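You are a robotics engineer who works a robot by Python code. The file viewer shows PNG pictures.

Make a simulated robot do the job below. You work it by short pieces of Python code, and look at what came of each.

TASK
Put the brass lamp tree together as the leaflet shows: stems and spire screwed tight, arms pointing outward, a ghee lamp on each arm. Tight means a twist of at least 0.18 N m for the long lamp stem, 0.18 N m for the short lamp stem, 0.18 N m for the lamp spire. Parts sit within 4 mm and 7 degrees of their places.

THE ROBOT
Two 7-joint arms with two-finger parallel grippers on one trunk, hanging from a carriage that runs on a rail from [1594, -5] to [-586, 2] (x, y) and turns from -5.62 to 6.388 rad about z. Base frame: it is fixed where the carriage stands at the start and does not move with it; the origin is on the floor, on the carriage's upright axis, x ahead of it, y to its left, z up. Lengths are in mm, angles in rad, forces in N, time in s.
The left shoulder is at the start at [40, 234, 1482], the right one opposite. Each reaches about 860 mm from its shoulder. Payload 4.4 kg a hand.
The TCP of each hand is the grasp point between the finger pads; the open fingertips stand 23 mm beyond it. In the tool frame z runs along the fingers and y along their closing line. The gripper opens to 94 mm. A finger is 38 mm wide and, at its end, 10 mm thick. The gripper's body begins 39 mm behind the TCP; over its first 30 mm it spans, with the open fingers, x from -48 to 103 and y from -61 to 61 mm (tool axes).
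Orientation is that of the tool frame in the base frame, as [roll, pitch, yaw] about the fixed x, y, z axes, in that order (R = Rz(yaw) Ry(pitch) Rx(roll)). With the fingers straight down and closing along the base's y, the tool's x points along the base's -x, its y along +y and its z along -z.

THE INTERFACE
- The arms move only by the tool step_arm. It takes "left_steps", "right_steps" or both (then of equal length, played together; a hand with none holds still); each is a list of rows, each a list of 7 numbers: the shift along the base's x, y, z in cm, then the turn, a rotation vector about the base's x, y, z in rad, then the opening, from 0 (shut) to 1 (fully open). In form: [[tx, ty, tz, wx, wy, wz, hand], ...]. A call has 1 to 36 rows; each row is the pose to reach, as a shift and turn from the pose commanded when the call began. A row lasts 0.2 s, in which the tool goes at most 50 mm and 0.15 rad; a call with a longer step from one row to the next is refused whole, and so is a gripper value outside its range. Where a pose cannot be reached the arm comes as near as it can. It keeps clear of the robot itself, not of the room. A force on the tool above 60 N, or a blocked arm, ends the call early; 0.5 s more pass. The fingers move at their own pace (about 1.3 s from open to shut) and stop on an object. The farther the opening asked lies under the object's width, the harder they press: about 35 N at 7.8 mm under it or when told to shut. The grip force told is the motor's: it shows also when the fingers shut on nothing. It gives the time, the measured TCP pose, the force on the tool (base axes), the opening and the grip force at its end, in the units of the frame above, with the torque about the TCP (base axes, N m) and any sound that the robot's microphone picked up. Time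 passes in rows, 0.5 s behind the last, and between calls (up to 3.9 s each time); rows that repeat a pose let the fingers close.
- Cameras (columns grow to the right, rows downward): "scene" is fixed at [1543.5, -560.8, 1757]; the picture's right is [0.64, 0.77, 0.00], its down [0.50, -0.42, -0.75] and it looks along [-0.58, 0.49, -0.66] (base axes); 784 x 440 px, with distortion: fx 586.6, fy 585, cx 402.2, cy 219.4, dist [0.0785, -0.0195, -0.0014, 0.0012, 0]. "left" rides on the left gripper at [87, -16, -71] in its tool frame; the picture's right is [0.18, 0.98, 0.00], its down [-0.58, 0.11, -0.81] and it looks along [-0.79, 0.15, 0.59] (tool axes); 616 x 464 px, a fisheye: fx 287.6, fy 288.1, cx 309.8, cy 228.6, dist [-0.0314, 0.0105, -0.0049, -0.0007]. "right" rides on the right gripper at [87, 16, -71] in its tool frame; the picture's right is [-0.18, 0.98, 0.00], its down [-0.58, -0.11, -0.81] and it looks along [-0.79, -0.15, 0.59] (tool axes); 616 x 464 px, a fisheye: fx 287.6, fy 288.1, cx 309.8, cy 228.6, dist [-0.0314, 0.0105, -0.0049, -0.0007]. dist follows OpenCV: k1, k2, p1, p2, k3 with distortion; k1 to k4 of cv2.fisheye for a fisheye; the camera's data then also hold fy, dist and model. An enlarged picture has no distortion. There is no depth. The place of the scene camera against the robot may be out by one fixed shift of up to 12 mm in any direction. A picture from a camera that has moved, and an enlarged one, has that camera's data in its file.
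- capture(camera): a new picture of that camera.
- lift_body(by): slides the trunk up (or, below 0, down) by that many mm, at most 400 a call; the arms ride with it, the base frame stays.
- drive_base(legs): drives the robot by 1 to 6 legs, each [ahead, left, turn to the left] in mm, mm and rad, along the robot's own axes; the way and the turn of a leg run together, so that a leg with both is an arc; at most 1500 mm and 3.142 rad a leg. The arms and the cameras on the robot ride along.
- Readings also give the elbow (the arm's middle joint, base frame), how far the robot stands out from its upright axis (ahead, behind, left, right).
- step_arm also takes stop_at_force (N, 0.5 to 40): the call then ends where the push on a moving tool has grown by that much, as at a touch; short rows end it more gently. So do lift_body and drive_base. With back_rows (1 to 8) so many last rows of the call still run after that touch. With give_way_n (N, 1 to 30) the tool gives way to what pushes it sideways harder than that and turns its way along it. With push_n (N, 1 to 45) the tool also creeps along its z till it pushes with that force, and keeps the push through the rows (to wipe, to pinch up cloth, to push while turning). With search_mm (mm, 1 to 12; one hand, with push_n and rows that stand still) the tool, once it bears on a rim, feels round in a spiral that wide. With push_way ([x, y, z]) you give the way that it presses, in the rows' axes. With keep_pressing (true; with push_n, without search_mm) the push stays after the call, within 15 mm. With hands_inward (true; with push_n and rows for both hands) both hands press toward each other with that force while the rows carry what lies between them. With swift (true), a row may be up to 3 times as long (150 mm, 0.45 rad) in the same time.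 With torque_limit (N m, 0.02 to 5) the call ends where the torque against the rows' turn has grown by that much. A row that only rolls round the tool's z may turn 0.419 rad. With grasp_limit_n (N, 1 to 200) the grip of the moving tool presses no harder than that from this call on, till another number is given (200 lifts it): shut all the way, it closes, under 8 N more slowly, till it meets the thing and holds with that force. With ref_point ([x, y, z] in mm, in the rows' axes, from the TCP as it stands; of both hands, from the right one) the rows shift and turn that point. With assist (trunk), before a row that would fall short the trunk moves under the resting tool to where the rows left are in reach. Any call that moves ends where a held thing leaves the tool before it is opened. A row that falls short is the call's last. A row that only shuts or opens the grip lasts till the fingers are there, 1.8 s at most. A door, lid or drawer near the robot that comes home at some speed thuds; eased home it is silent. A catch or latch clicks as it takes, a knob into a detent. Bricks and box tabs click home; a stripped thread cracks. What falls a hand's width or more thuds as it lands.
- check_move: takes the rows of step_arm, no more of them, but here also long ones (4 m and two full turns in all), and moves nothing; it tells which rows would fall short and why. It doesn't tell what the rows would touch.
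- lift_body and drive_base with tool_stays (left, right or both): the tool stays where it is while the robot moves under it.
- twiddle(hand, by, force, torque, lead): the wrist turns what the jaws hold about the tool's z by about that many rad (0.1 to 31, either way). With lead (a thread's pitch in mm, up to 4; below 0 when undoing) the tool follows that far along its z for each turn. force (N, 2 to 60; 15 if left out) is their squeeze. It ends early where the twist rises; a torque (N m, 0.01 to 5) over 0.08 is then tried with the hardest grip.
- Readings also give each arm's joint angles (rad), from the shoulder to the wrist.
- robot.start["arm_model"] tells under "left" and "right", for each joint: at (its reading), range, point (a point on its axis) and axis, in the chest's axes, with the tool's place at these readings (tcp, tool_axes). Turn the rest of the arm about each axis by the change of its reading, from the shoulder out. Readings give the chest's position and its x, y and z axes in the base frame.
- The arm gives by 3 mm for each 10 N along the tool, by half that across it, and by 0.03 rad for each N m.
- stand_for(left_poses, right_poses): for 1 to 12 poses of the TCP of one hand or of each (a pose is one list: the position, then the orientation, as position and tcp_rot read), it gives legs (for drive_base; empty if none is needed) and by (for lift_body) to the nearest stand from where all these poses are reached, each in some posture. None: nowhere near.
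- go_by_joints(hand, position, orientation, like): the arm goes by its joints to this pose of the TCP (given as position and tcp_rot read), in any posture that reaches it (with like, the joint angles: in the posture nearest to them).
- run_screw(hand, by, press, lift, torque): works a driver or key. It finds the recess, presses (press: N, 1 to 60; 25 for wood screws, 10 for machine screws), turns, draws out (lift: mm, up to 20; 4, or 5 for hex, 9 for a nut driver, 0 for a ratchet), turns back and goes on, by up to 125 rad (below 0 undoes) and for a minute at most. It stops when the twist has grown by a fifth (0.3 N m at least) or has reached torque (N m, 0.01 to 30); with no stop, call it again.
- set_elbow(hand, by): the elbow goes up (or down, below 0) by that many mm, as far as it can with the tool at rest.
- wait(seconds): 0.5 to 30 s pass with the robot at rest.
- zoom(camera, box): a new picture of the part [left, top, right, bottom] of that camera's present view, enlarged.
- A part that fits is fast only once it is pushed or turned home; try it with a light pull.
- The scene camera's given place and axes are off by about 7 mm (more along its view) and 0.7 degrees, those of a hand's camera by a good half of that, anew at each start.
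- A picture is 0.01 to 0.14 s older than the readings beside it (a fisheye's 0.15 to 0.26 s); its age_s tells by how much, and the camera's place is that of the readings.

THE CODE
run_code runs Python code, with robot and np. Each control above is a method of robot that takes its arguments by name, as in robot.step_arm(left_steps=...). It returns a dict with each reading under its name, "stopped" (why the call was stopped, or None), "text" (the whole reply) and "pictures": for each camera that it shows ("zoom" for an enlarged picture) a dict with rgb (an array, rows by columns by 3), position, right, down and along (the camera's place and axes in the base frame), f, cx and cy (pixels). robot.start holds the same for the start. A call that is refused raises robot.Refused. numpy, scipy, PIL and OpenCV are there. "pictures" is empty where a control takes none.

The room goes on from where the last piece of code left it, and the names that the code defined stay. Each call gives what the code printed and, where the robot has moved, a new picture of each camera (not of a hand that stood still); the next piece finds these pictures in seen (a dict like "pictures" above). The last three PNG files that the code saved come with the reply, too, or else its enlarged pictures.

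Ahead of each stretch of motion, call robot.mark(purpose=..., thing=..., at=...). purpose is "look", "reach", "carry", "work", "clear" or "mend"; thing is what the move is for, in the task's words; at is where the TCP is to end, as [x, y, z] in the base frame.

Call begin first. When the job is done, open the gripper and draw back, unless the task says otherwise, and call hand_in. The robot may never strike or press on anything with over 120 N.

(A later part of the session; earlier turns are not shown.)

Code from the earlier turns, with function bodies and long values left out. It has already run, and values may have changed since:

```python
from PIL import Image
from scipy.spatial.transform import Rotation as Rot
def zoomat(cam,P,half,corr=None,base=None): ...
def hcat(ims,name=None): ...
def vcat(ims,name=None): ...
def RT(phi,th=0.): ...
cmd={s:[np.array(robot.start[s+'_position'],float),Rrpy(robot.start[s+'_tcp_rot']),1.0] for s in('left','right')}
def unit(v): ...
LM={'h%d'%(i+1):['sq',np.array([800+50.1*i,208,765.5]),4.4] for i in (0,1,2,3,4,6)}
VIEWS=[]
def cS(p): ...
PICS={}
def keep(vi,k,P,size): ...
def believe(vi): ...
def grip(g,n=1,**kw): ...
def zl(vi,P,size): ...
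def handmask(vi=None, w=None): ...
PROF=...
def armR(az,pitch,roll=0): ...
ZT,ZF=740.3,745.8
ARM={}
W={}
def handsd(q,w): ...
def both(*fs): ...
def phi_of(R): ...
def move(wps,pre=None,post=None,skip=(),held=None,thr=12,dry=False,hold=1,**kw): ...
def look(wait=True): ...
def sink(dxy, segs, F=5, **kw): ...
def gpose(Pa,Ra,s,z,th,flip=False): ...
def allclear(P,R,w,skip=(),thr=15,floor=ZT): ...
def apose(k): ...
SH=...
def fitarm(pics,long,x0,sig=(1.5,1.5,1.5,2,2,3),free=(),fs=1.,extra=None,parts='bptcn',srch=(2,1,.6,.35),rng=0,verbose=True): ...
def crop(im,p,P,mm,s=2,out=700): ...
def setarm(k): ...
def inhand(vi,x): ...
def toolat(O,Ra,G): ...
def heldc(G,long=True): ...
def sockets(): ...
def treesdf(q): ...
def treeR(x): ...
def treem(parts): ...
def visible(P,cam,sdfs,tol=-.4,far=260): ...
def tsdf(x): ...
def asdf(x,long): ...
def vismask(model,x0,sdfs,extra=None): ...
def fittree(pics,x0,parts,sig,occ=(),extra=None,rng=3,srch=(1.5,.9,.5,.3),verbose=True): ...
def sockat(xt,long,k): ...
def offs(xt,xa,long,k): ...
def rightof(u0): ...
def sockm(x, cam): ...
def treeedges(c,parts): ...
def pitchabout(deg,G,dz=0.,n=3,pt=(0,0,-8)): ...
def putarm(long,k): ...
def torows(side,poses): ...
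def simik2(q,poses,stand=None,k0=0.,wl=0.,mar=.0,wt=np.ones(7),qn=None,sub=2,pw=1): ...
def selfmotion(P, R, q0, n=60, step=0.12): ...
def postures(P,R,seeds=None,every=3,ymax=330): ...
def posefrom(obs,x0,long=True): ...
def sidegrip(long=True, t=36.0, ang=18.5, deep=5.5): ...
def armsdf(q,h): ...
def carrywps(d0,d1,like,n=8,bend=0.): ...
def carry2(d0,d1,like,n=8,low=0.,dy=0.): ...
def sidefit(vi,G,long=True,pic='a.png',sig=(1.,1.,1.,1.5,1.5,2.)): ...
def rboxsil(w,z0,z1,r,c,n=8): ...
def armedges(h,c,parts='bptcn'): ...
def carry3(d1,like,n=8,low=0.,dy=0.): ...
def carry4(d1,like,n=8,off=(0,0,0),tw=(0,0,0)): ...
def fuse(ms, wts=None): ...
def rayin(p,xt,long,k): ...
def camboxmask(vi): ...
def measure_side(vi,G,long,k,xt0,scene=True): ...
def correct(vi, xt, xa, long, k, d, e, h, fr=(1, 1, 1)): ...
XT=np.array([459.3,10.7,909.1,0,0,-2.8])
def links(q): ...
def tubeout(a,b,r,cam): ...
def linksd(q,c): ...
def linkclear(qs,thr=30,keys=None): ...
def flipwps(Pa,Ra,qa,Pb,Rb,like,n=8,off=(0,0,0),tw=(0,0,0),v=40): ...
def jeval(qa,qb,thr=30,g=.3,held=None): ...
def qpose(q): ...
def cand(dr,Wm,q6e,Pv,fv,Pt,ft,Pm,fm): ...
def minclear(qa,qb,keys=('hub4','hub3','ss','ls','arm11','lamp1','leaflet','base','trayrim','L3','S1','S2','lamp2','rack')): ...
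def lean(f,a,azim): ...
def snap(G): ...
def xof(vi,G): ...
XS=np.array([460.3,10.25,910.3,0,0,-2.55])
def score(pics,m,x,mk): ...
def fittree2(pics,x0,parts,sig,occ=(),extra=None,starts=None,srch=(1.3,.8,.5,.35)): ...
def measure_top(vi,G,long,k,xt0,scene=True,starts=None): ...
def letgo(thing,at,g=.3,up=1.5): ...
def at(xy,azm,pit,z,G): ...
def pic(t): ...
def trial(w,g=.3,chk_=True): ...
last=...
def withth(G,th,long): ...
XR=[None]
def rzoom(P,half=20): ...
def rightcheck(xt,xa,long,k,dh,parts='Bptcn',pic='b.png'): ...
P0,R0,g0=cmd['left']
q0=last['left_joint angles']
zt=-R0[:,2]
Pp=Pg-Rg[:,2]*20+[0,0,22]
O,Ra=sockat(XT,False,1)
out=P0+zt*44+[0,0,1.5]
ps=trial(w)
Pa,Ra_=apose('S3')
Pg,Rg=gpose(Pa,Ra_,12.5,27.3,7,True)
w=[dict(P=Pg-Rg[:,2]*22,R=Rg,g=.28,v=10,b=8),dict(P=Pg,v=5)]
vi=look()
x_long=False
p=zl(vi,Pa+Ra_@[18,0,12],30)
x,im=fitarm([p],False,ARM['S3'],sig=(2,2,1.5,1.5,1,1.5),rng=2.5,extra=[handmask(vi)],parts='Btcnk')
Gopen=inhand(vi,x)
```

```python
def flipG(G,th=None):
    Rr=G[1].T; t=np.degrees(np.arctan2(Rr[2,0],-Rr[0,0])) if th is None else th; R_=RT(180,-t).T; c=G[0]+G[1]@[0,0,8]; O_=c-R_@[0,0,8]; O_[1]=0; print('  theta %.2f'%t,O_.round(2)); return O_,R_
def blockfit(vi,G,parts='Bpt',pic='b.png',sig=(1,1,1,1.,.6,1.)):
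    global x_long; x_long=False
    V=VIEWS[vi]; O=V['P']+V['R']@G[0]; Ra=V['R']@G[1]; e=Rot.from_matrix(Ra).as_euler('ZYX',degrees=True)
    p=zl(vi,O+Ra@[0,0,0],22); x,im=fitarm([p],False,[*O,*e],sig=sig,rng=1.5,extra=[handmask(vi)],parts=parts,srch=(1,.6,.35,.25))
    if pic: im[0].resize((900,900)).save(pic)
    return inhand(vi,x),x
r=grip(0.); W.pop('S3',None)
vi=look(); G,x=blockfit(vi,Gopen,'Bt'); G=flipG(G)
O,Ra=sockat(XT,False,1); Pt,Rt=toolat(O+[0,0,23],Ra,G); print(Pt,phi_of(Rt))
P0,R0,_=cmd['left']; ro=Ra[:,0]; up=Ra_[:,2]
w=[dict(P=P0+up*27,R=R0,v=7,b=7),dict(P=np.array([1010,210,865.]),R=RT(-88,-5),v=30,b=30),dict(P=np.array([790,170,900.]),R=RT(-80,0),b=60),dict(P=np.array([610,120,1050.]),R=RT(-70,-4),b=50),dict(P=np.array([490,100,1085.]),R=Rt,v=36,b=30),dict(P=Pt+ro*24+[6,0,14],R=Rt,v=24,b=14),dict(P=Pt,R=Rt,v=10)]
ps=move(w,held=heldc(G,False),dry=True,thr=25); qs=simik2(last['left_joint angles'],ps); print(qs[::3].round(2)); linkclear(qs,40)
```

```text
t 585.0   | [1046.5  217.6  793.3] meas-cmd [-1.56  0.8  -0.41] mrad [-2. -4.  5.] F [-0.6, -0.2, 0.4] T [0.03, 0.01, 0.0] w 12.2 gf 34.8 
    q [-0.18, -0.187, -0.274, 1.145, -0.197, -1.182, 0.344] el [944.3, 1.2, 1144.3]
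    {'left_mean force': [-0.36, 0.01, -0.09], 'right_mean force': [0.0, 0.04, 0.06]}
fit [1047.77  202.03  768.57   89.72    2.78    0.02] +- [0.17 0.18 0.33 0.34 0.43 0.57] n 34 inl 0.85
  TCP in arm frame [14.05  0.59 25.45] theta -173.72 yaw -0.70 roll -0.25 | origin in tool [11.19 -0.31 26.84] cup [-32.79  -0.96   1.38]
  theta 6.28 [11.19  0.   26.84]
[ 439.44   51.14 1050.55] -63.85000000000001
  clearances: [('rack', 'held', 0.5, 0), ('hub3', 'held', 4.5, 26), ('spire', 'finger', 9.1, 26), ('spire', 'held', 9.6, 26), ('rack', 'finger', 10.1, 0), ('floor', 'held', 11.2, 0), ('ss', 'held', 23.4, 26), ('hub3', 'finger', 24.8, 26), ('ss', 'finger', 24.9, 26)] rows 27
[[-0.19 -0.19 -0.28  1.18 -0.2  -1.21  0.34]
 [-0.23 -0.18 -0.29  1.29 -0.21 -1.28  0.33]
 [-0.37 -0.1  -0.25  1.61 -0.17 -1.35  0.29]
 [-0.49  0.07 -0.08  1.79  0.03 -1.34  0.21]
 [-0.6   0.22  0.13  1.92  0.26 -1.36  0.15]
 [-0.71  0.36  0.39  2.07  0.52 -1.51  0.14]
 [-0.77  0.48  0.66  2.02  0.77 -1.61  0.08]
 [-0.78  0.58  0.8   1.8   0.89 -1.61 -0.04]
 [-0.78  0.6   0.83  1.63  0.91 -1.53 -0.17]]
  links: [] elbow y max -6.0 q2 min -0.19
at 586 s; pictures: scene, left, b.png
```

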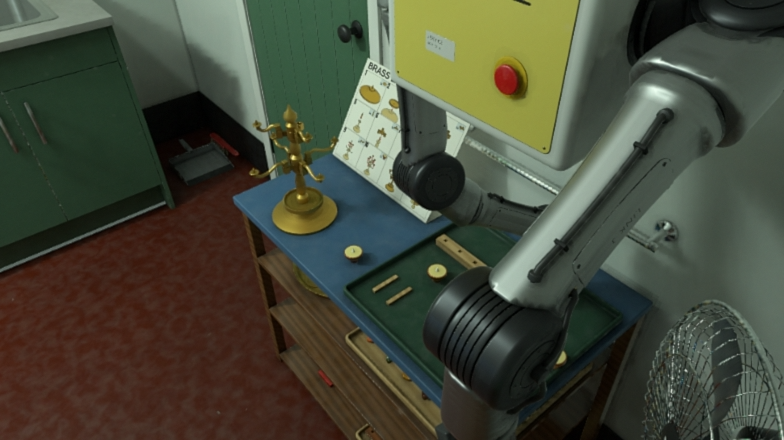

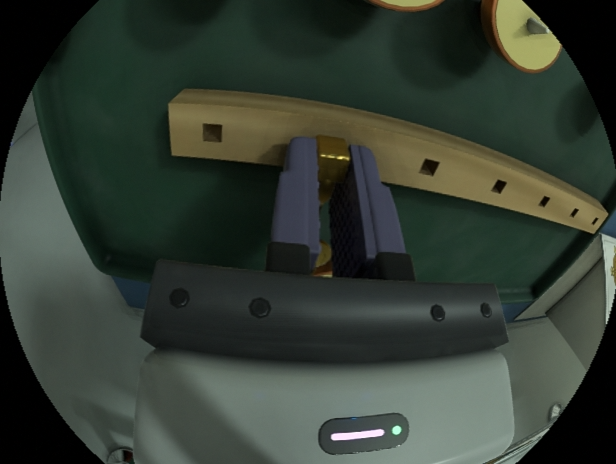

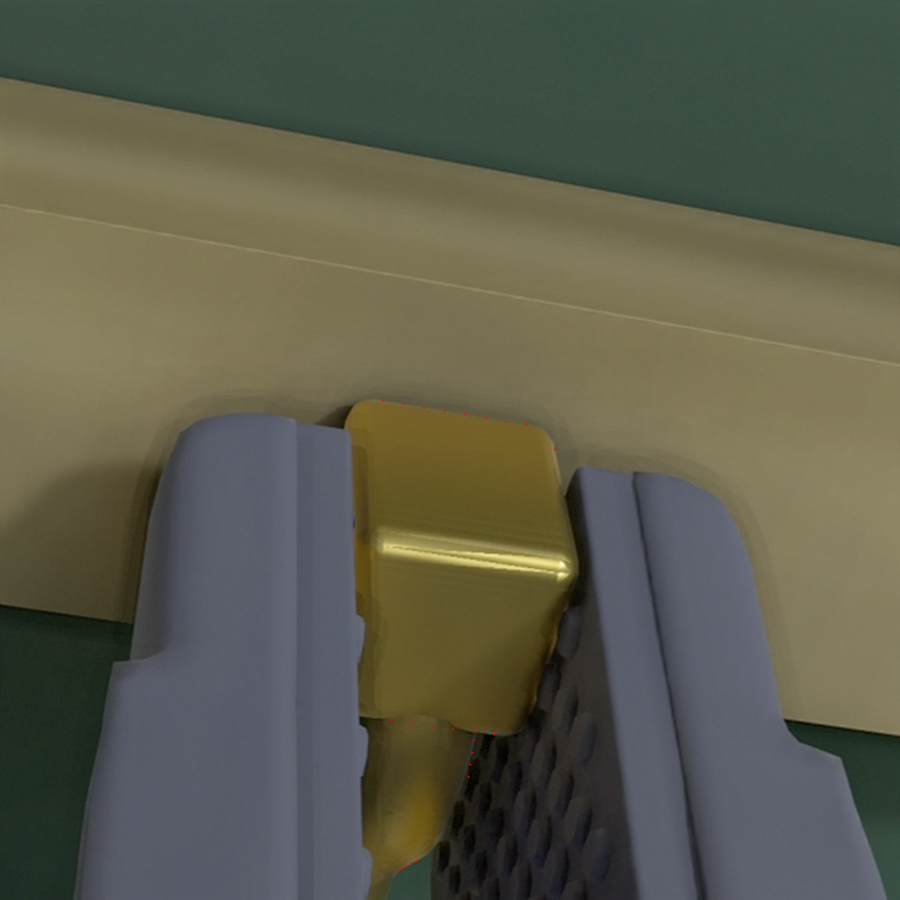

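```python
w[0]=dict(P=P0+unit(up+[0,0,1])*27,R=R0,v=7,b=7)
robot.mark(purpose='carry',thing='short lamp arm',at=[439,51,1028])
r=move(w,held=heldc(G,False),thr=20)
if not r['stopped']:
    vi=look(); G2,x=blockfit(vi,G,'Bpt',pic='c.png'); G2=flipG(G2); xa=xof(vi,G2); cm=camboxmask(vi); occ=[(asdf(xa,False),2.)]
    pt=zl(vi,[460,10,960],75); ph=zl(vi,XT[:3]+[0,0,95],45)
    xt,it=fittree2([pt,ph],XT,'bs43',[2,2,2,.5,.5,.3],occ=occ,extra=cm); d,e=offs(xt,xa,False,1)
    hcat([it[0].resize((900,900)),it[1].resize((900,900))]).save('a.png'); dr=rightcheck(xt,xa,False,1,d)
```

```text
clearances: [('rack', 'held', 0.4, 0), ('hub3', 'held', 4.5, 26), ('spire', 'finger', 9.1, 26), ('spire', 'held', 9.6, 26), ('rack', 'finger', 10.1, 0), ('floor', 'held', 11.2, 0)] rows 27
t 591.4   | [ 439.7   51.3 1049.4] meas-cmd [ 0.26  0.16 -1.15] mrad [ 3. -4.  5.] F [0.8, -0.3, -0.2] T [-0.01, -0.01, 0.0] w 12.2 gf 35.0 
    q [-0.812, 0.588, 0.824, 1.623, 0.918, -1.494, -0.183] el [641.8, -170.3, 1289.9]
fit [ 447.49   38.5  1023.46  117.01   -0.42   -1.34] +- [0.16 0.15 0.31 0.3  0.25 0.3 ] n 48 inl 0.65
  TCP in arm frame [14.52 -0.34 25.92] theta -173.37 yaw 0.62 roll 1.13 | origin in tool [11.43 -0.33 27.42] cup [-32.39   0.58   1.7 ]
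  theta 6.63 [11.43  0.   27.42]
fit [459.39  11.19 909.7   -0.01  -0.17  -2.35] +- [0.03 0.02 0.15 0.02 0.02 0.06] n 734 inl 0.6
   scores [0.54, 0.54, 0.54, 0.48, 0.44, 0.44, 0.38, 0.38, 0.38, 0.3, 0.29]
  peg tip - socket (radial, sideways, height) [-1.26 -1.56  3.49] yaw/pitch/roll [-0.22 -0.52 -0.07]
fit [454.69   7.75 911.73  -0.27  -0.24  -2.53] +- [0.88 0.26 0.1  0.06 0.12 0.15] n 337 inl 0.78
fit [ 440.35   36.64 1024.76  116.38   -0.42   -0.21] +- [0.94 0.32 0.2  0.29 0.27 0.29] n 61 inl 0.69
  peg tip - socket (radial, sideways, height) [ 0.8  -0.24  2.92] yaw/pitch/roll [-0.05 -0.76 -0.12]
  right - hand: across 0.55 (dir [ 0.72 -0.7 ]), up -0.93
at 592 s; pictures: scene, left, c.png, a.png, b.png
```

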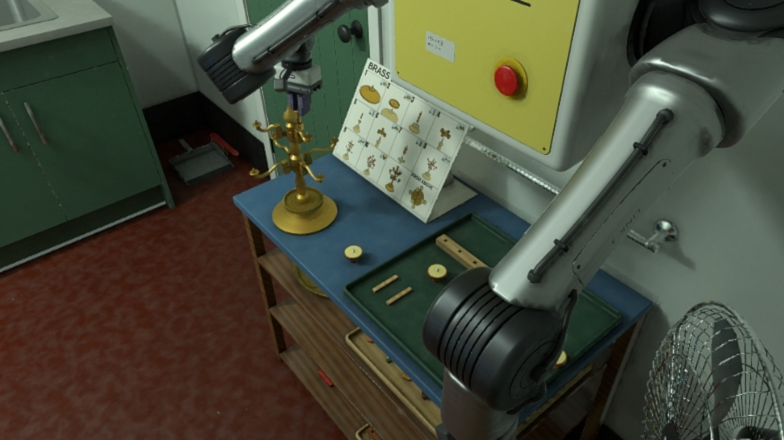

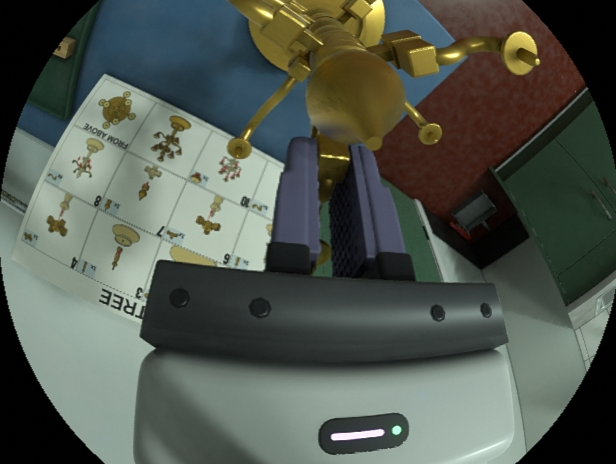

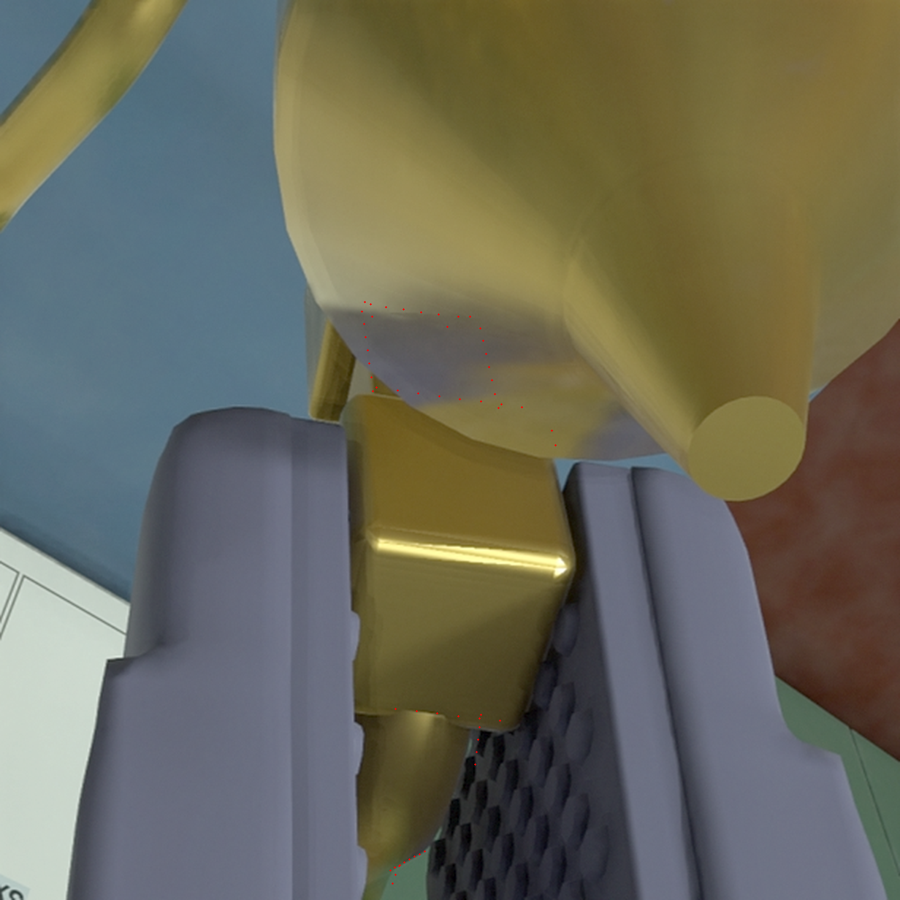

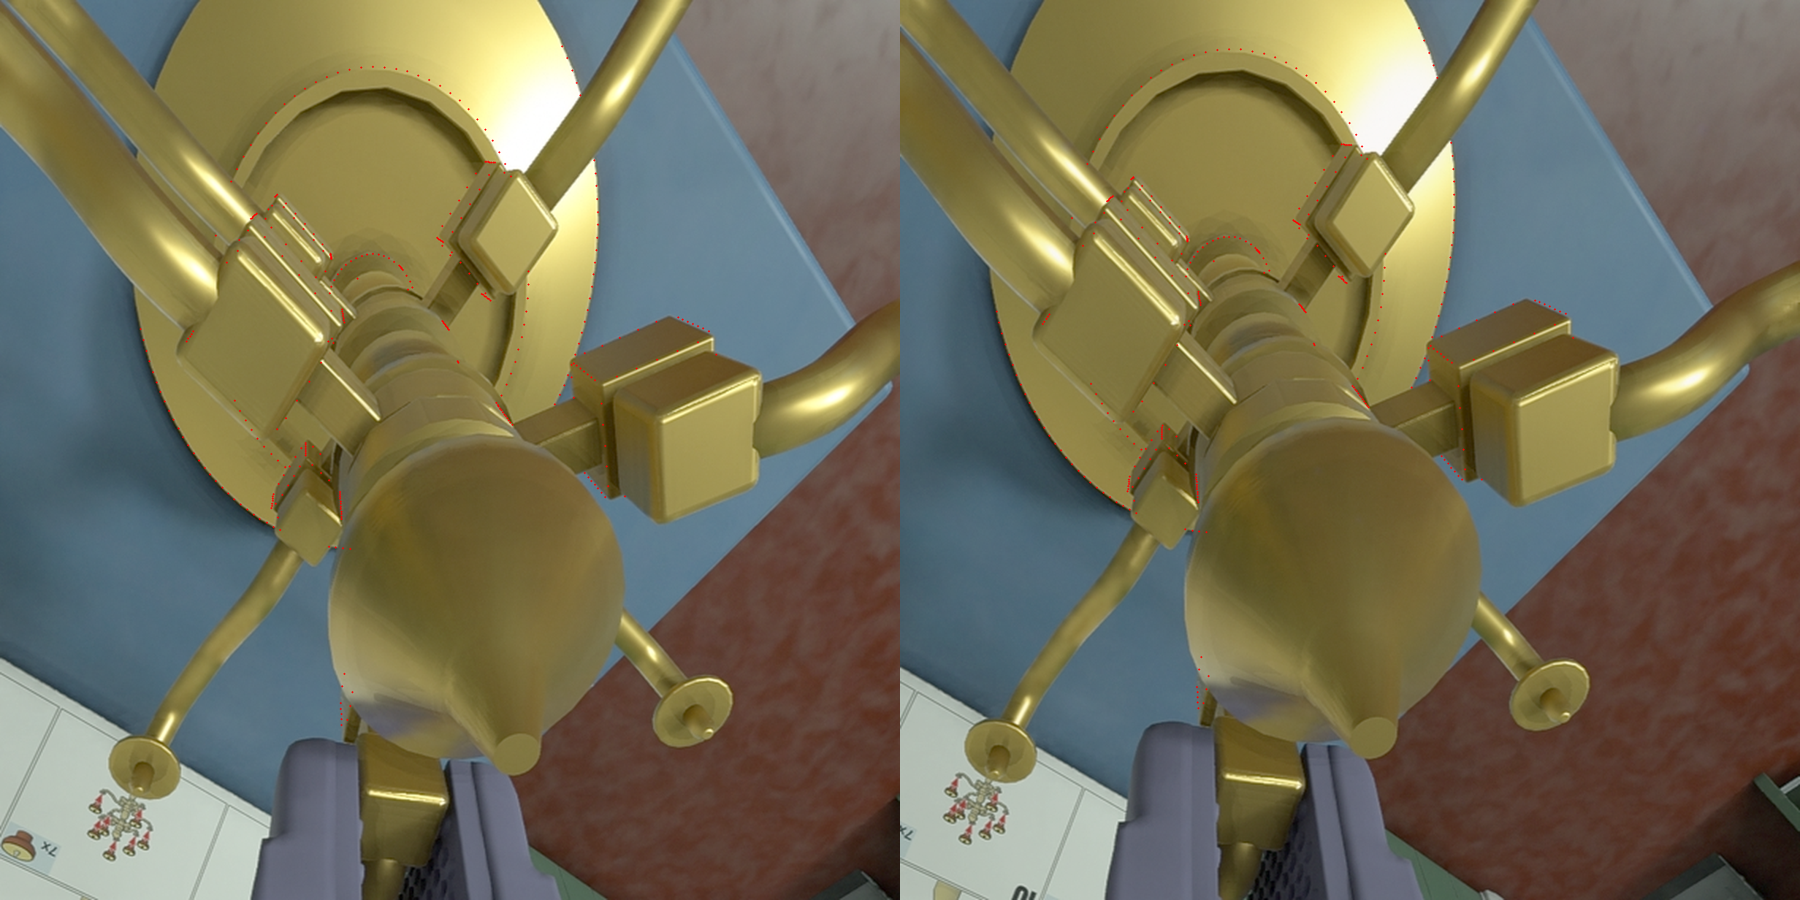

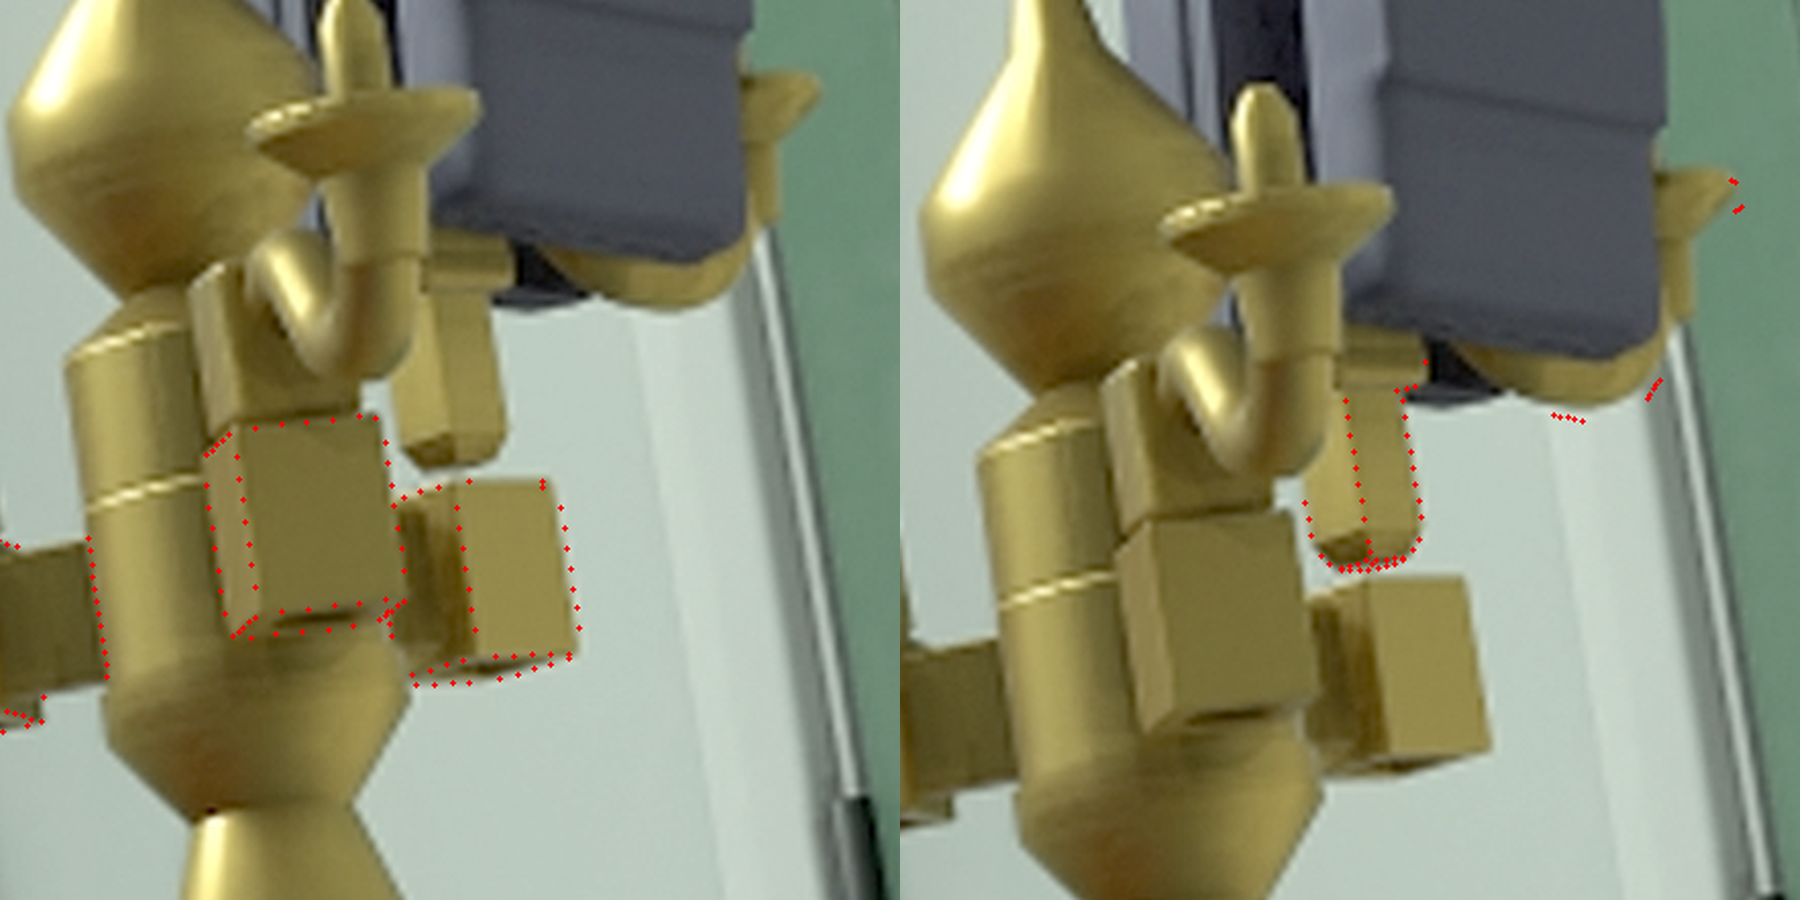

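```python
O_,R_=sockat(xt,False,1); pz=rzoom(O_+[0,0,5]); xs=XR[0]
outs=[]; ims=[]
for pit in(-1.5,-3):
    x0=xa.copy(); x0[:3]+=sockat(xs,False,1)[0]-O_; x0[4]=pit
    xas,ia=fitarm([pz],False,x0,sig=(1,1,1,.3,2,.3),parts='Bptcnk',extra=[both(cm,lambda P,p: visible(P,p['position'],[(tsdf(xs),.3)]))],rng=2,srch=(1.5,1,.7)); dR,eR=offs(xs,xas,False,1)
ims.append(crop(ia[0],pz,sockat(xs,False,1)[0]+[-5,12,15],38,out=900).rotate(180))
ps_=zoomat('scene',O_+[0,0,5],40,cS); xsc,is_=fittree([ps_],XS,'s43',[1,1,.05,.05,.05,1],occ=occ,extra=cm,rng=1.5)
x0=xa.copy(); x0[:3]+=xsc[:3]-xt[:3]; x0[4]=xas[4]
xb,ib=fitarm([ps_],False,x0,sig=(1,1,1,.3,1,.3),parts='Bptcnk',extra=[both(cm,lambda P,p: visible(P,p['position'],[(tsdf(xsc),.3)]))],rng=2,srch=(1,.6,.35)); dS,eS=offs(xsc,xb,False,1)
ims.append(crop(ib[0],ps_,sockat(xsc,False,1)[0]+[-5,12,15],38,out=900)); hcat(ims).save('a.png')
uR=rayin(pz,xs,False,1); uS=rayin(ps_,xsc,False,1); print(uR,uS)
```

```text
fit [ 440.35   36.57 1024.85  116.38   -1.38   -0.2 ] +- [0.94 0.32 0.2  0.28 0.36 0.29] n 55 inl 0.82
  peg tip - socket (radial, sideways, height) [ 1.02 -0.2   3.01] yaw/pitch/roll [-0.05 -1.72 -0.1 ]
fit [ 440.44   36.41 1024.79  116.38   -2.31   -0.19] +- [0.94 0.32 0.2  0.28 0.46 0.29] n 49 inl 0.88
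  peg tip - socket (radial, sideways, height) [ 1.13 -0.2   2.97] yaw/pitch/roll [-0.05 -2.65 -0.09]
fit [460.11  10.62 910.3    0.     0.    -2.2 ] +- [0.19 0.12 0.05 0.04 0.05 0.18] n 188 inl 0.75
fit [ 449.15   37.8  1024.04  116.37   -2.18   -0.23] +- [0.76 0.43 0.52 0.3  0.84 0.28] n 51 inl 0.82
  peg tip - socket (radial, sideways, height) [-1.13 -2.51  3.46] yaw/pitch/roll [-0.38 -2.18 -0.23]
[-0.69 -0.71 -0.15] [-0.71 -0.49  0.51]
at 592 s; pictures: a.png
```

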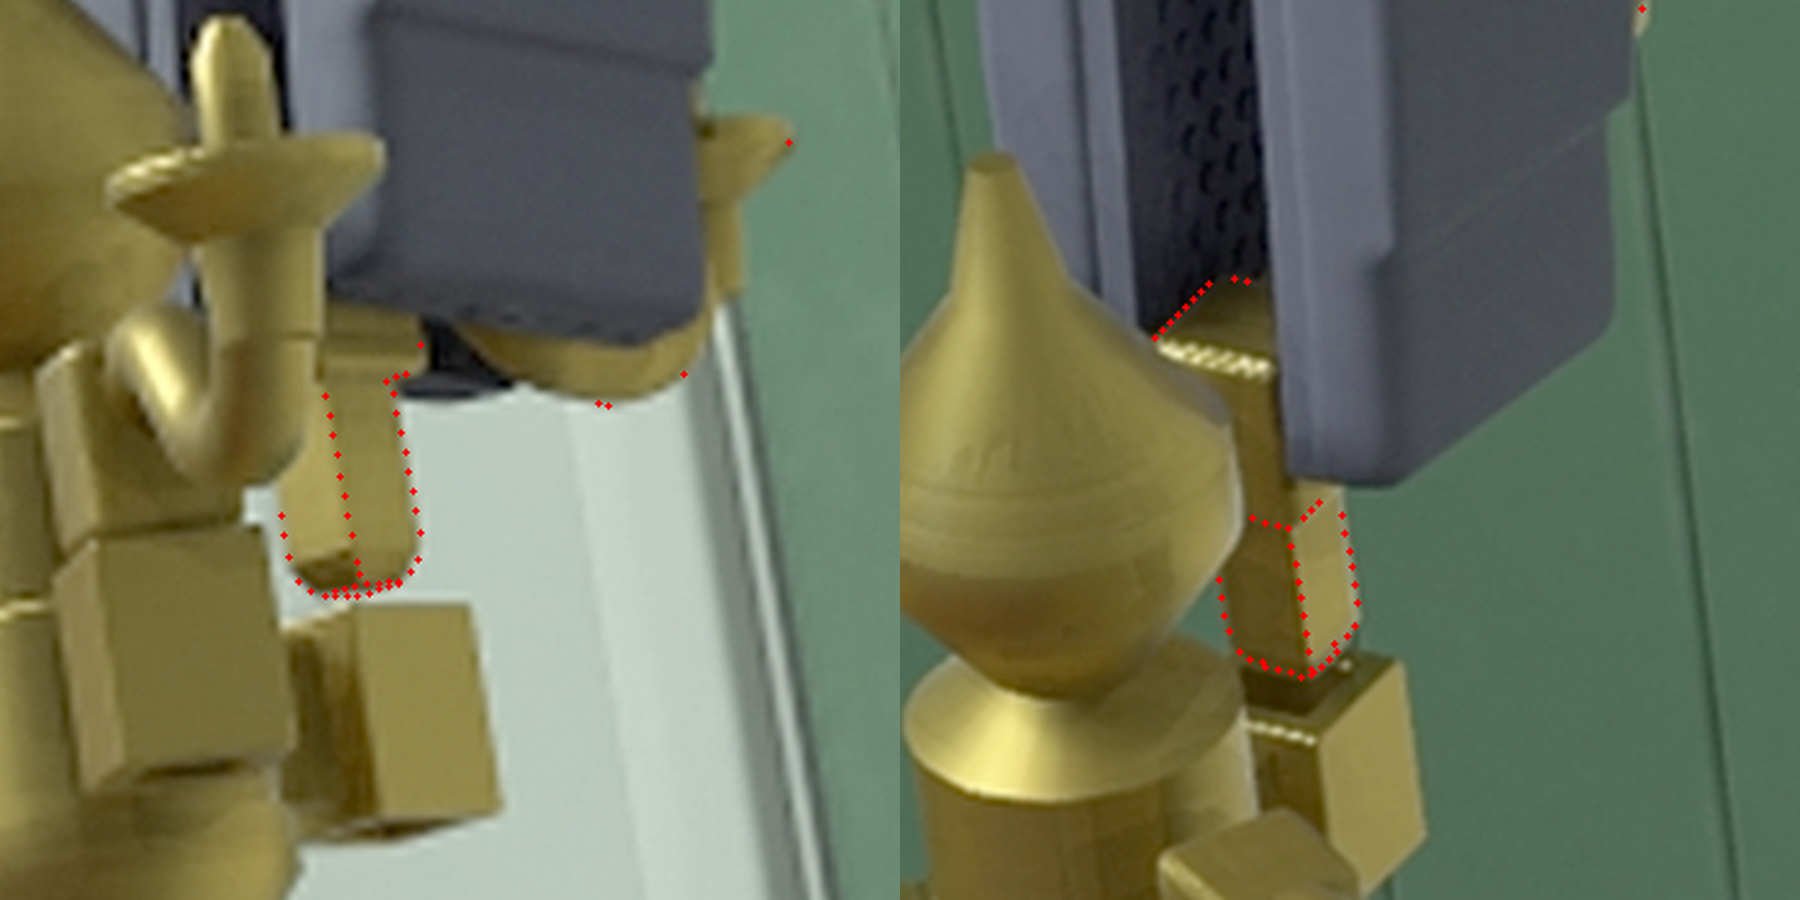

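```python
tip=xa[:3]+armR(*xa[3:6])@[0,0,-17.3]; V=VIEWS[vi]
Rr=Rot.from_rotvec(np.radians(2.7)*Ra[:,1]).as_matrix(); dP=Rr@(V['P']-tip)+tip-V['P']+Ra@[.15,1.6,-.5]
print(dP,(Rr@Ra)[:,0])
P0,R0,g0=cmd['left']
r=move([dict(P=P0+dP,R=Rr@R0)],v=2.5,w=.03,thr=6)
G=flipG(G2,6.63+2.2)
vi=look(); xa=xof(vi,G); cm=camboxmask(vi); occ=[(asdf(xa,False),2.)]
def twoview(xa,long,k,pic='a.png'):
    O_,R_=sockat(XT,long,k); cm=camboxmask(vi); occ=[(asdf(xa,long),2.)]; out=[]; ims=[]
    for cam in('right','scene'):
        if cam=='right': p=rzoom(O_+[0,0,-5]); xs,_=fittree([p],XR[0],'s43',[1,1,1,.1,.1,.5],occ=occ,rng=1.5,srch=(1.5,1,.7),verbose=False)
        else: p=zoomat('scene',O_+[0,0,5],40,cS); xs,_=fittree([p],XS,'s43',[1,1,.05,.05,.05,1],occ=occ,extra=cm,rng=1.5,verbose=False)
        x0=xa.copy(); x0[:3]+=sockat(xs,long,k)[0]-O_
        xb,ib=fitarm([p],long,x0,sig=(1,1,1,.3,1,.3),parts='Bptcnk',extra=[both(cm,lambda P,q: visible(P,q['position'],[(tsdf(xs),.3)]))],rng=2.5,srch=(1.2,.8,.5),verbose=False)
        out.append((offs(xs,xb,long,k)[0],rayin(p,xs,long,k))); im=crop(ib[0],p,sockat(xs,long,k)[0]+[-5,12,10],38,out=800); ims.append(im.rotate(180) if cam=='right' else im)
    A=sum(np.eye(3)-np.outer(u,u) for _,u in out); b=sum((np.eye(3)-np.outer(u,u))@d for d,u in out); d=np.linalg.solve(A,b); print('  triangulated',d.round(2)); hcat(ims).save(pic); return d
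d=twoview(xa,False,1)
```

```text
[-2.39  1.25 -1.22] [-0.44  0.9  -0.05]
  clearances: [] rows 4
t 592.9   | [ 437.7   52.6 1048.1] meas-cmd [ 0.65  0.21 -1.23] mrad [ 1. -6.  6.] F [-0.4, -0.8, -0.7] T [-0.02, 0.0, 0.01] w 12.2 gf 34.5 
    q [-0.798, 0.616, 0.801, 1.59, 0.923, -1.529, -0.175] el [634.6, -163.2, 1290.8]
  theta 8.83 [11.13  0.   27.38]
  peg tip - socket (radial, sideways, height) [2.65 2.39 2.84] yaw/pitch/roll [-0.06  0.54 -0.22]
  peg tip - socket (radial, sideways, height) [-0.65 -1.17  3.44] yaw/pitch/roll [-0.49  0.44 -0.36]
  triangulated [ 0.56 -0.07  2.4 ]
at 593 s; pictures: scene, a.png
```

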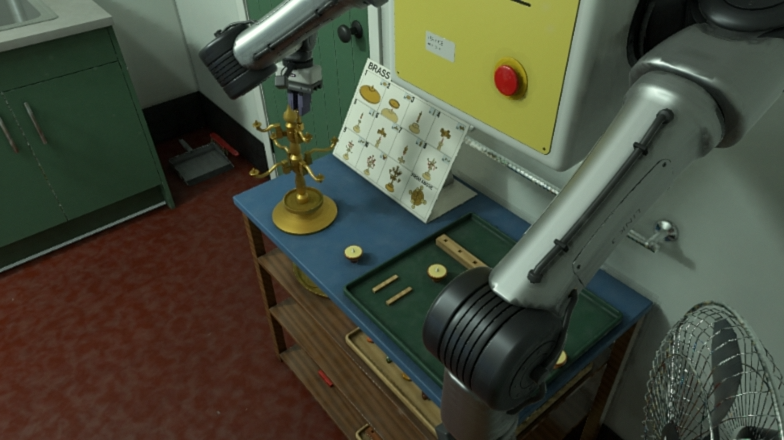

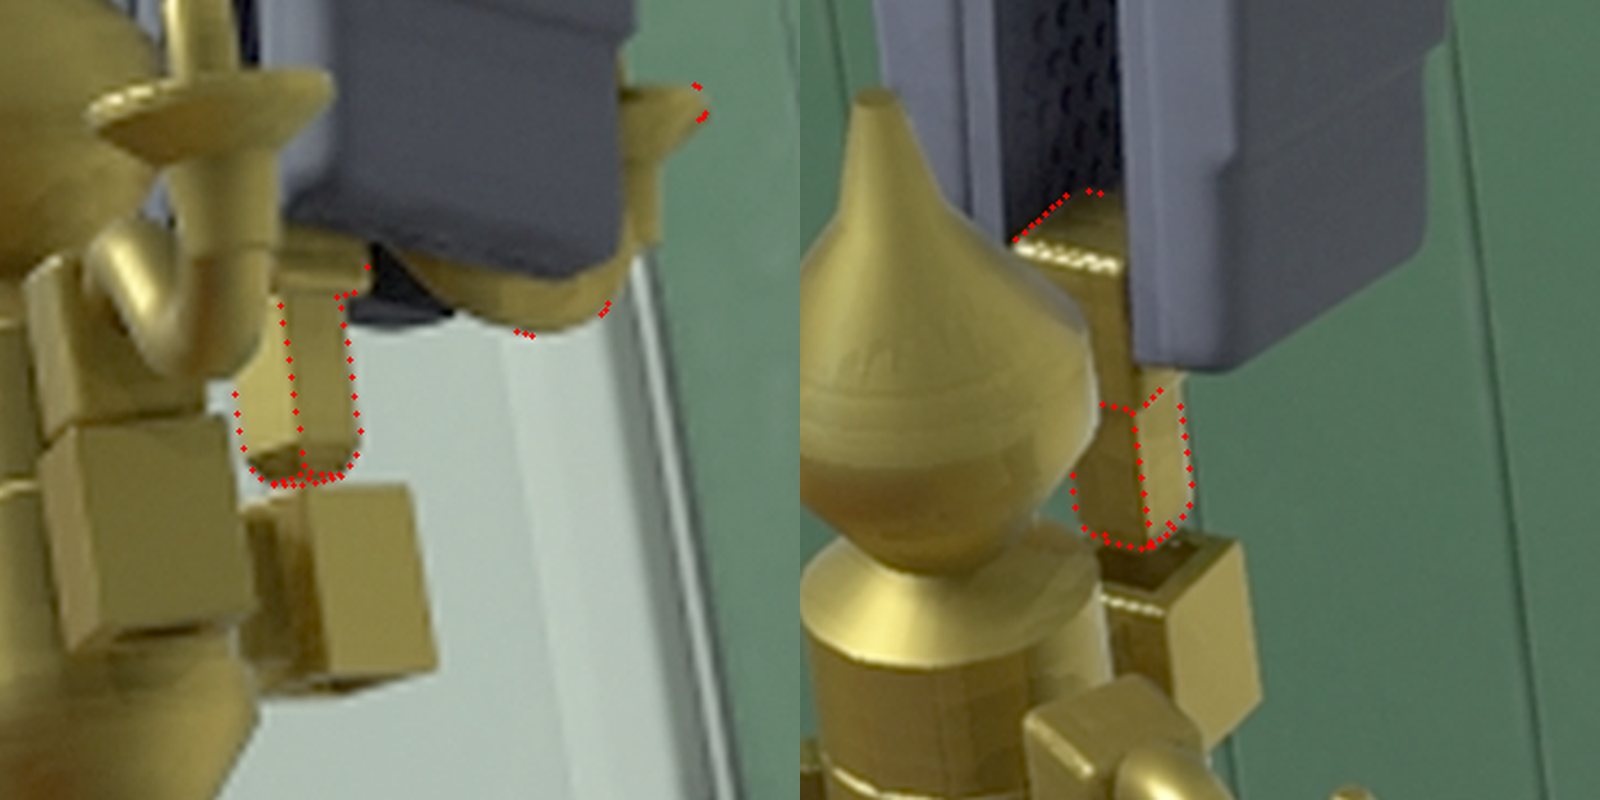

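```python
robot.mark(purpose='work',thing='short lamp arm',at=[438,52,1028])
dd=Ra@[-.5,.05,0]
r=sink([dd[0],dd[1],-.8],[(4,1.),(18,1.5)],F=7)
vi=look(); xa=xof(vi,G); d=twoview(xa,False,1)
```

```text
t 597.4 STOP: stopped in row 17 (left hand): the force on the tool changed by as much as was asked; the commanded pose now lies on the row's line, as far along as the tool got | [ 436.9   51.4 1030.5] meas-cmd [-0.29 -0.6   0.01] mrad [-1. -8.  3.] F [0.0, -0.4, 0.3] T [0.03, 0.02, 0.02] w 12.2 gf 35.1 
    q [-0.771, 0.613, 0.766, 1.543, 0.906, -1.494, -0.19] el [635.5, -157.8, 1281.4]
    went -17.8
  peg tip - socket (radial, sideways, height) [ -0.17   4.53 -14.82] yaw/pitch/roll [-0.02  0.2  -0.37]
  peg tip - socket (radial, sideways, height) [ -3.27   0.94 -13.72] yaw/pitch/roll [-0.42  0.29 -0.48]
  triangulated [ -1.7    2.44 -15.12]
at 603 s; pictures: scene, left, a.png
```

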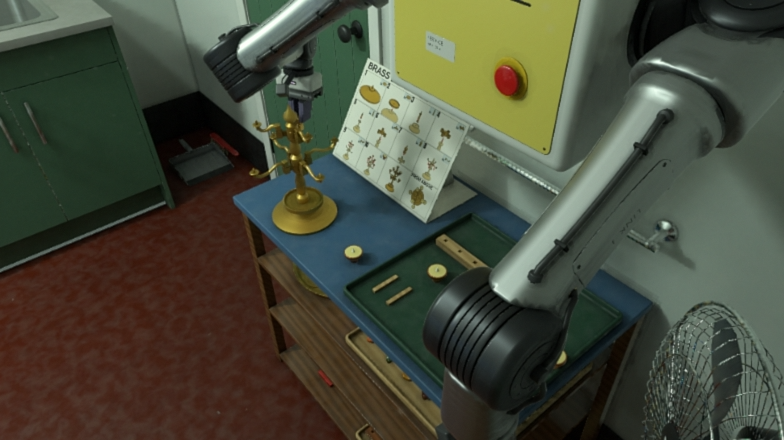

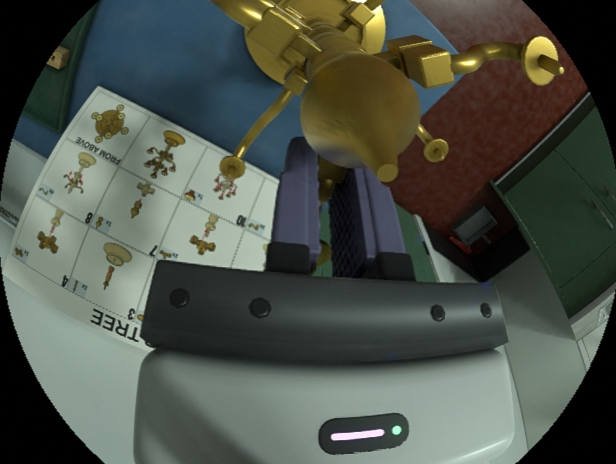

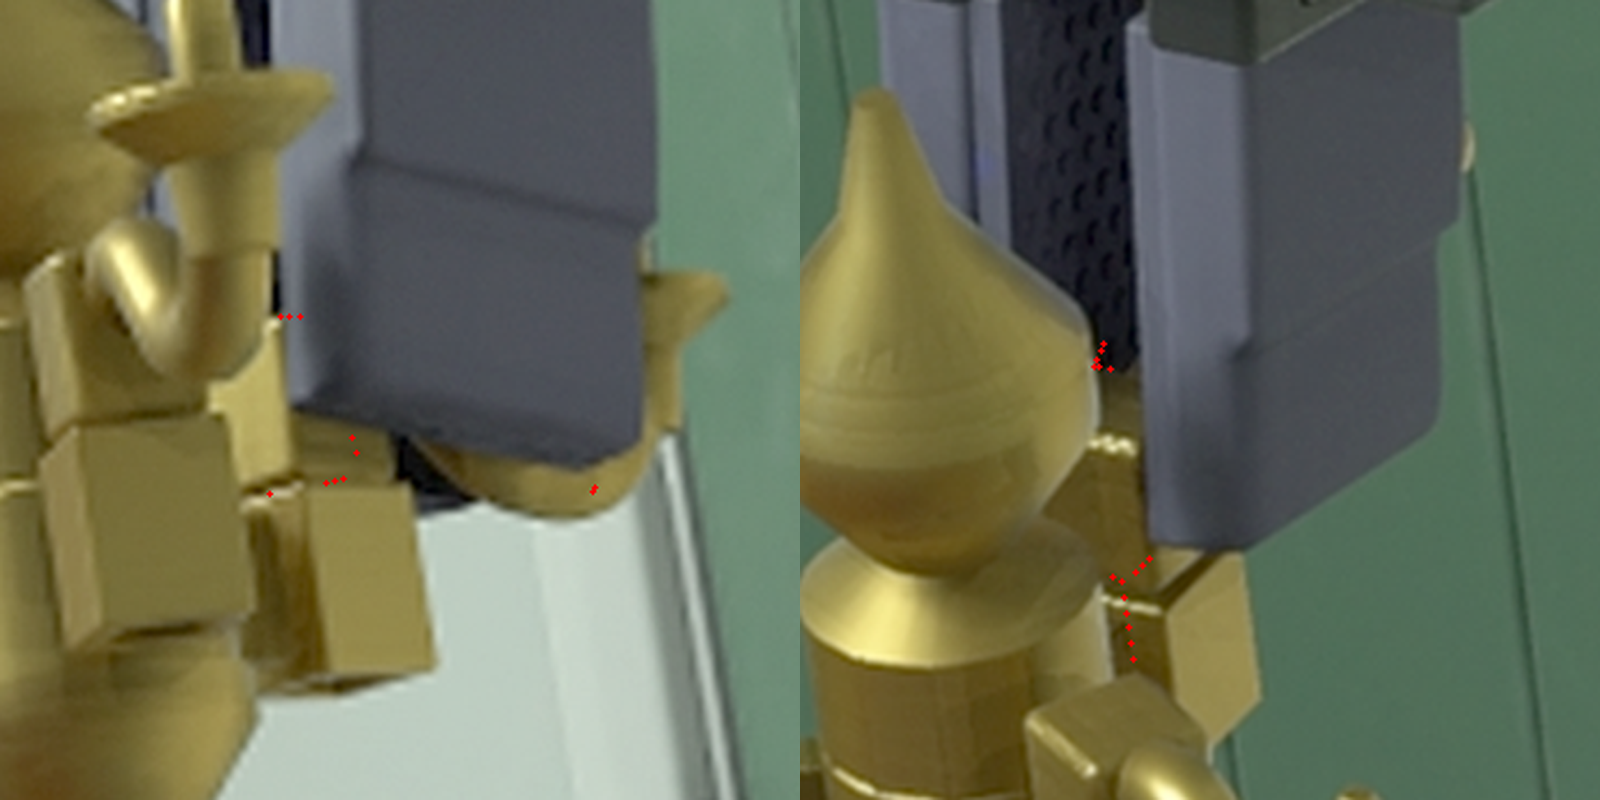

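```python
putarm(False,1)
print(PROF['lamp']); print({k:(v[0] if not isinstance(v[0],np.ndarray) else v[0].round(1),np.round(v[1],1)) for k,v in LM.items()})
def cupat(long,k,xt=None):
    O,R=sockat(XT if xt is None else xt,long,k); R=R@armR(0,1.2,0); return O+[0,0,.15]+R@[SH[long]['S'],0,20.65],R
def lgrip(F,phi,th,off=0.,zc=27.,dep=13.):
    # F: foot's underside; the band's middle lies dep from the tips and off behind the pads' middle
    R=RT(phi,th); return F+[0,0,zc]-R@[-off,0,23-dep],R
tree=np.vstack([W[k] for k in W if k in('hub3','ss','spire','hub4','ls') or k.startswith('arm')])
def lclear(F,phi,th,off,dep=13.,dzs=(0,8,17),wd=54):
    m=99;mb=None
    for dz in dzs:
        P_,R_=lgrip(F+[0,0,dz],phi,th,off,dep=dep)
        for part,d_ in handsd((tree-P_)@R_,wd).items():
            if d_.min()<m: m=d_.min(); mb=part
    return m,mb
for k in range(4):
    F,Rc=cupat(True,k); a=np.degrees(np.arctan2(Rc[1,0],Rc[0,0])); print('lower',k,F.round(1),round(a))
    for th in(0,8,16,24,32):
        print('  th',th,' '.join('%d:%.0f%s'%(dphi,*[(m,b[:2]) for m,b in[lclear(F,a+dphi,th,0)]][0]) for dphi in range(-90,91,15)))
```

```text
[(10, 0), (10, 10), (16, 14), (22, 23), (22, 30), (3.5, 30), (0, 39)]
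{'h1': ('sq', array([797.6, 202.7, 766.3])), 'h2': ('sq', array([847.5, 202.5, 766.3])), 'h3': ('sq', array([897.4, 202.3, 766.3])), 'h4': ('sq', array([947.4, 202. , 766.3])), 'h5': ('sq', array([997.2, 201.8, 766.3])), 'h7': ('sq', array([1097. ,  201.4,  766.3])), 'lamp1': ('ghee', array([683.4,   5.3, 769.8])), 'lamp2': ('ghee', array([866. , 109.7, 775.7])), 'lamp3': ('ghee', array([981.9, 117.3, 775.7])), 'lamp4': ('ghee', array([1041.8,  117. ,  775.7])), 'lamp5': ('ghee', array([1101.7,  116.8,  775.7])), 'lamp6': ('ghee', array([1189.5,  127. ,  775.5])), 'lampB': ('ghee', array([1024.5,  296.9,  775.7])), 'boss': ('circ', array([459.9,  10.9, 782.6])), 'brim': ('circ', array([459.9,  10.9, 748.7])), 'dhole': ('hole', array([828.5, -16.7, 759. ])), 'hub4': ('hole', array([951.7,   2.7, 764.2])), 'hub3': ('hole', array([1061.5,    2.3,  764.2])), 'sstop': ('circ', array([913.3, 173.5, 821.2])), 'lstop': ('circ', array([1092.2,  356. ,  844.3]))}
lower 0 [571.6   5.2 928.2] -3
  th 0 -90:-18bo -75:-18bo -60:-18bo -45:-14bo -30:-8bo -15:-11bo 0:-11bo 15:-11bo 30:-9bo 45:-12bo 60:-18bo 75:-18bo 90:-18bo
  th 8 -90:-19bo -75:-18bo -60:-12bo -45:-6bo -30:-8bo -15:-8bo 0:-8bo 15:-8bo 30:-8bo 45:-4bo 60:-10bo 75:-17bo 90:-19bo
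  th 16 -90:-18bo -75:-12bo -60:-5bo -45:-1bo -30:-4bo -15:-3bo 0:-3bo 15:-3bo 30:-4bo 45:-3bo 60:-3bo 75:-9bo 90:-16bo
  th 24 -90:-11bo -75:-5bo -60:2bo -45:1bo -30:1bo -15:3bo 0:4bo 15:3bo 30:2bo 45:1bo 60:3bo 75:-3bo 90:-9bo
  th 32 -90:-6bo -75:1bo -60:7bo -45:7bo -30:9bo -15:12bo 0:14bo 15:13bo 30:10bo 45:7bo 60:7bo 75:3fi 90:-4bo
lower 1 [464.8 123.  928.2] 87
  th 0 -90:0bo -75:7bo -60:-2bo -45:-0bo -30:-1bo -15:0bo 0:7bo 15:-3bo 30:-4bo 45:-0bo 60:-1bo 75:-5bo 90:0bo
  th 8 -90:7bo -75:9bo -60:5bo -45:8bo -30:7bo -15:5bo 0:12bo 15:4bo 30:-3bo 45:-0bo 60:-1bo 75:-6bo 90:-8bo
  th 16 -90:15bo -75:14bo -60:14bo -45:17bo -30:16bo -15:13bo 0:15bo 15:11bo 30:0bo 45:-0bo 60:-1bo 75:-6bo 90:-13bo
  th 24 -90:19fi -75:19fi -60:19fi -45:19fi -30:19fi -15:19fi 0:19fi 15:18bo 30:6bo 45:0bo 60:-1bo 75:-6bo 90:-14bo
  th 32 -90:18fi -75:18fi -60:18fi -45:18fi -30:18fi -15:18fi 0:18fi 15:18fi 30:14bo 45:3bo 60:-1bo 75:-6bo 90:-14bo
lower 2 [347.   16.2 928.2] 177
  th 0 -90:20fi -75:20fi -60:20fi -45:21fi -30:21fi -15:21fi 0:21fi 15:21fi 30:21fi 45:21fi 60:20fi 75:20fi 90:20fi
  th 8 -90:20fi -75:20fi -60:20fi -45:20fi -30:20fi -15:21fi 0:21fi 15:21fi 30:20fi 45:20fi 60:20fi 75:20fi 90:20fi
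  th 16 -90:20fi -75:20fi -60:20fi -45:20fi -30:20fi -15:20fi 0:20fi 15:20fi 30:20fi 45:20fi 60:20fi 75:20fi 90:20fi
  th 24 -90:18bo -75:19fi -60:19fi -45:19fi -30:19fi -15:19fi 0:19fi 15:19fi 30:19fi 45:19fi 60:19fi 75:19fi 90:15bo
  th 32 -90:16bo -75:18fi -60:18fi -45:18fi -30:18fi -15:18fi 0:19fi 15:18fi 30:18fi 45:18fi 60:18fi 75:18fi 90:14bo
lower 3 [ 453.8 -101.6  928.2] -93
  th 0 -90:2bo -75:-3bo -60:1bo -45:2bo -30:-1bo -15:-2bo 0:9bo 15:3bo 30:1bo 45:2bo 60:-0bo 75:8bo 90:2bo
  th 8 -90:-6bo -75:-4bo -60:1bo -45:2bo -30:-1bo -15:4bo 0:14bo 15:8bo 30:10bo 45:11bo 60:8bo 75:11bo 90:10bo
  th 16 -90:-11bo -75:-4bo -60:1bo -45:2bo -30:2bo -15:12bo 0:18bo 15:16bo 30:18bo 45:19bo 60:16bo 75:16bo 90:17bo
  th 24 -90:-12bo -75:-4bo -60:1bo -45:2bo -30:8bo -15:19fi 0:19fi 15:19fi 30:19fi 45:19fi 60:19fi 75:19fi 90:19fi
  th 32 -90:-12bo -75:-4bo -60:1bo -45:5bo -30:14bo -15:18fi 0:18fi 15:18fi 30:18fi 45:18fi 60:18fi 75:18fi 90:18fi
at 603 s; pictures: none, as the robot has not moved
```

```python
ims=[]
for k in('lamp3','lamp4','lamp5','lamp6','lampB'):
    for t in PICS[k]:
        p=pic(t); print(k,t[0],p['position'].round(),round(p['f'])); ims.append(Image.fromarray(p['rgb']).resize((490,490)))
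ims+= [Image.new('RGB',(490,490))]*(8-len(ims))
vcat([hcat(ims[:4]),hcat(ims[4:8])]).save('a.png')
```

```text
lamp3 71 [1141.  304.  898.] 793
lamp3 103 [1067.  144.  915.] 709
lamp4 71 [1141.  304.  898.] 1159
lamp5 71 [1141.  304.  898.] 1515
lamp6 71 [1141.  304.  898.] 1915
lampB 79 [932. 310. 906.] 1050
lampB 98 [819. 166. 835.] 722
lampB 103 [1067.  144.  915.] 1577
at 603 s; pictures: a.png
```

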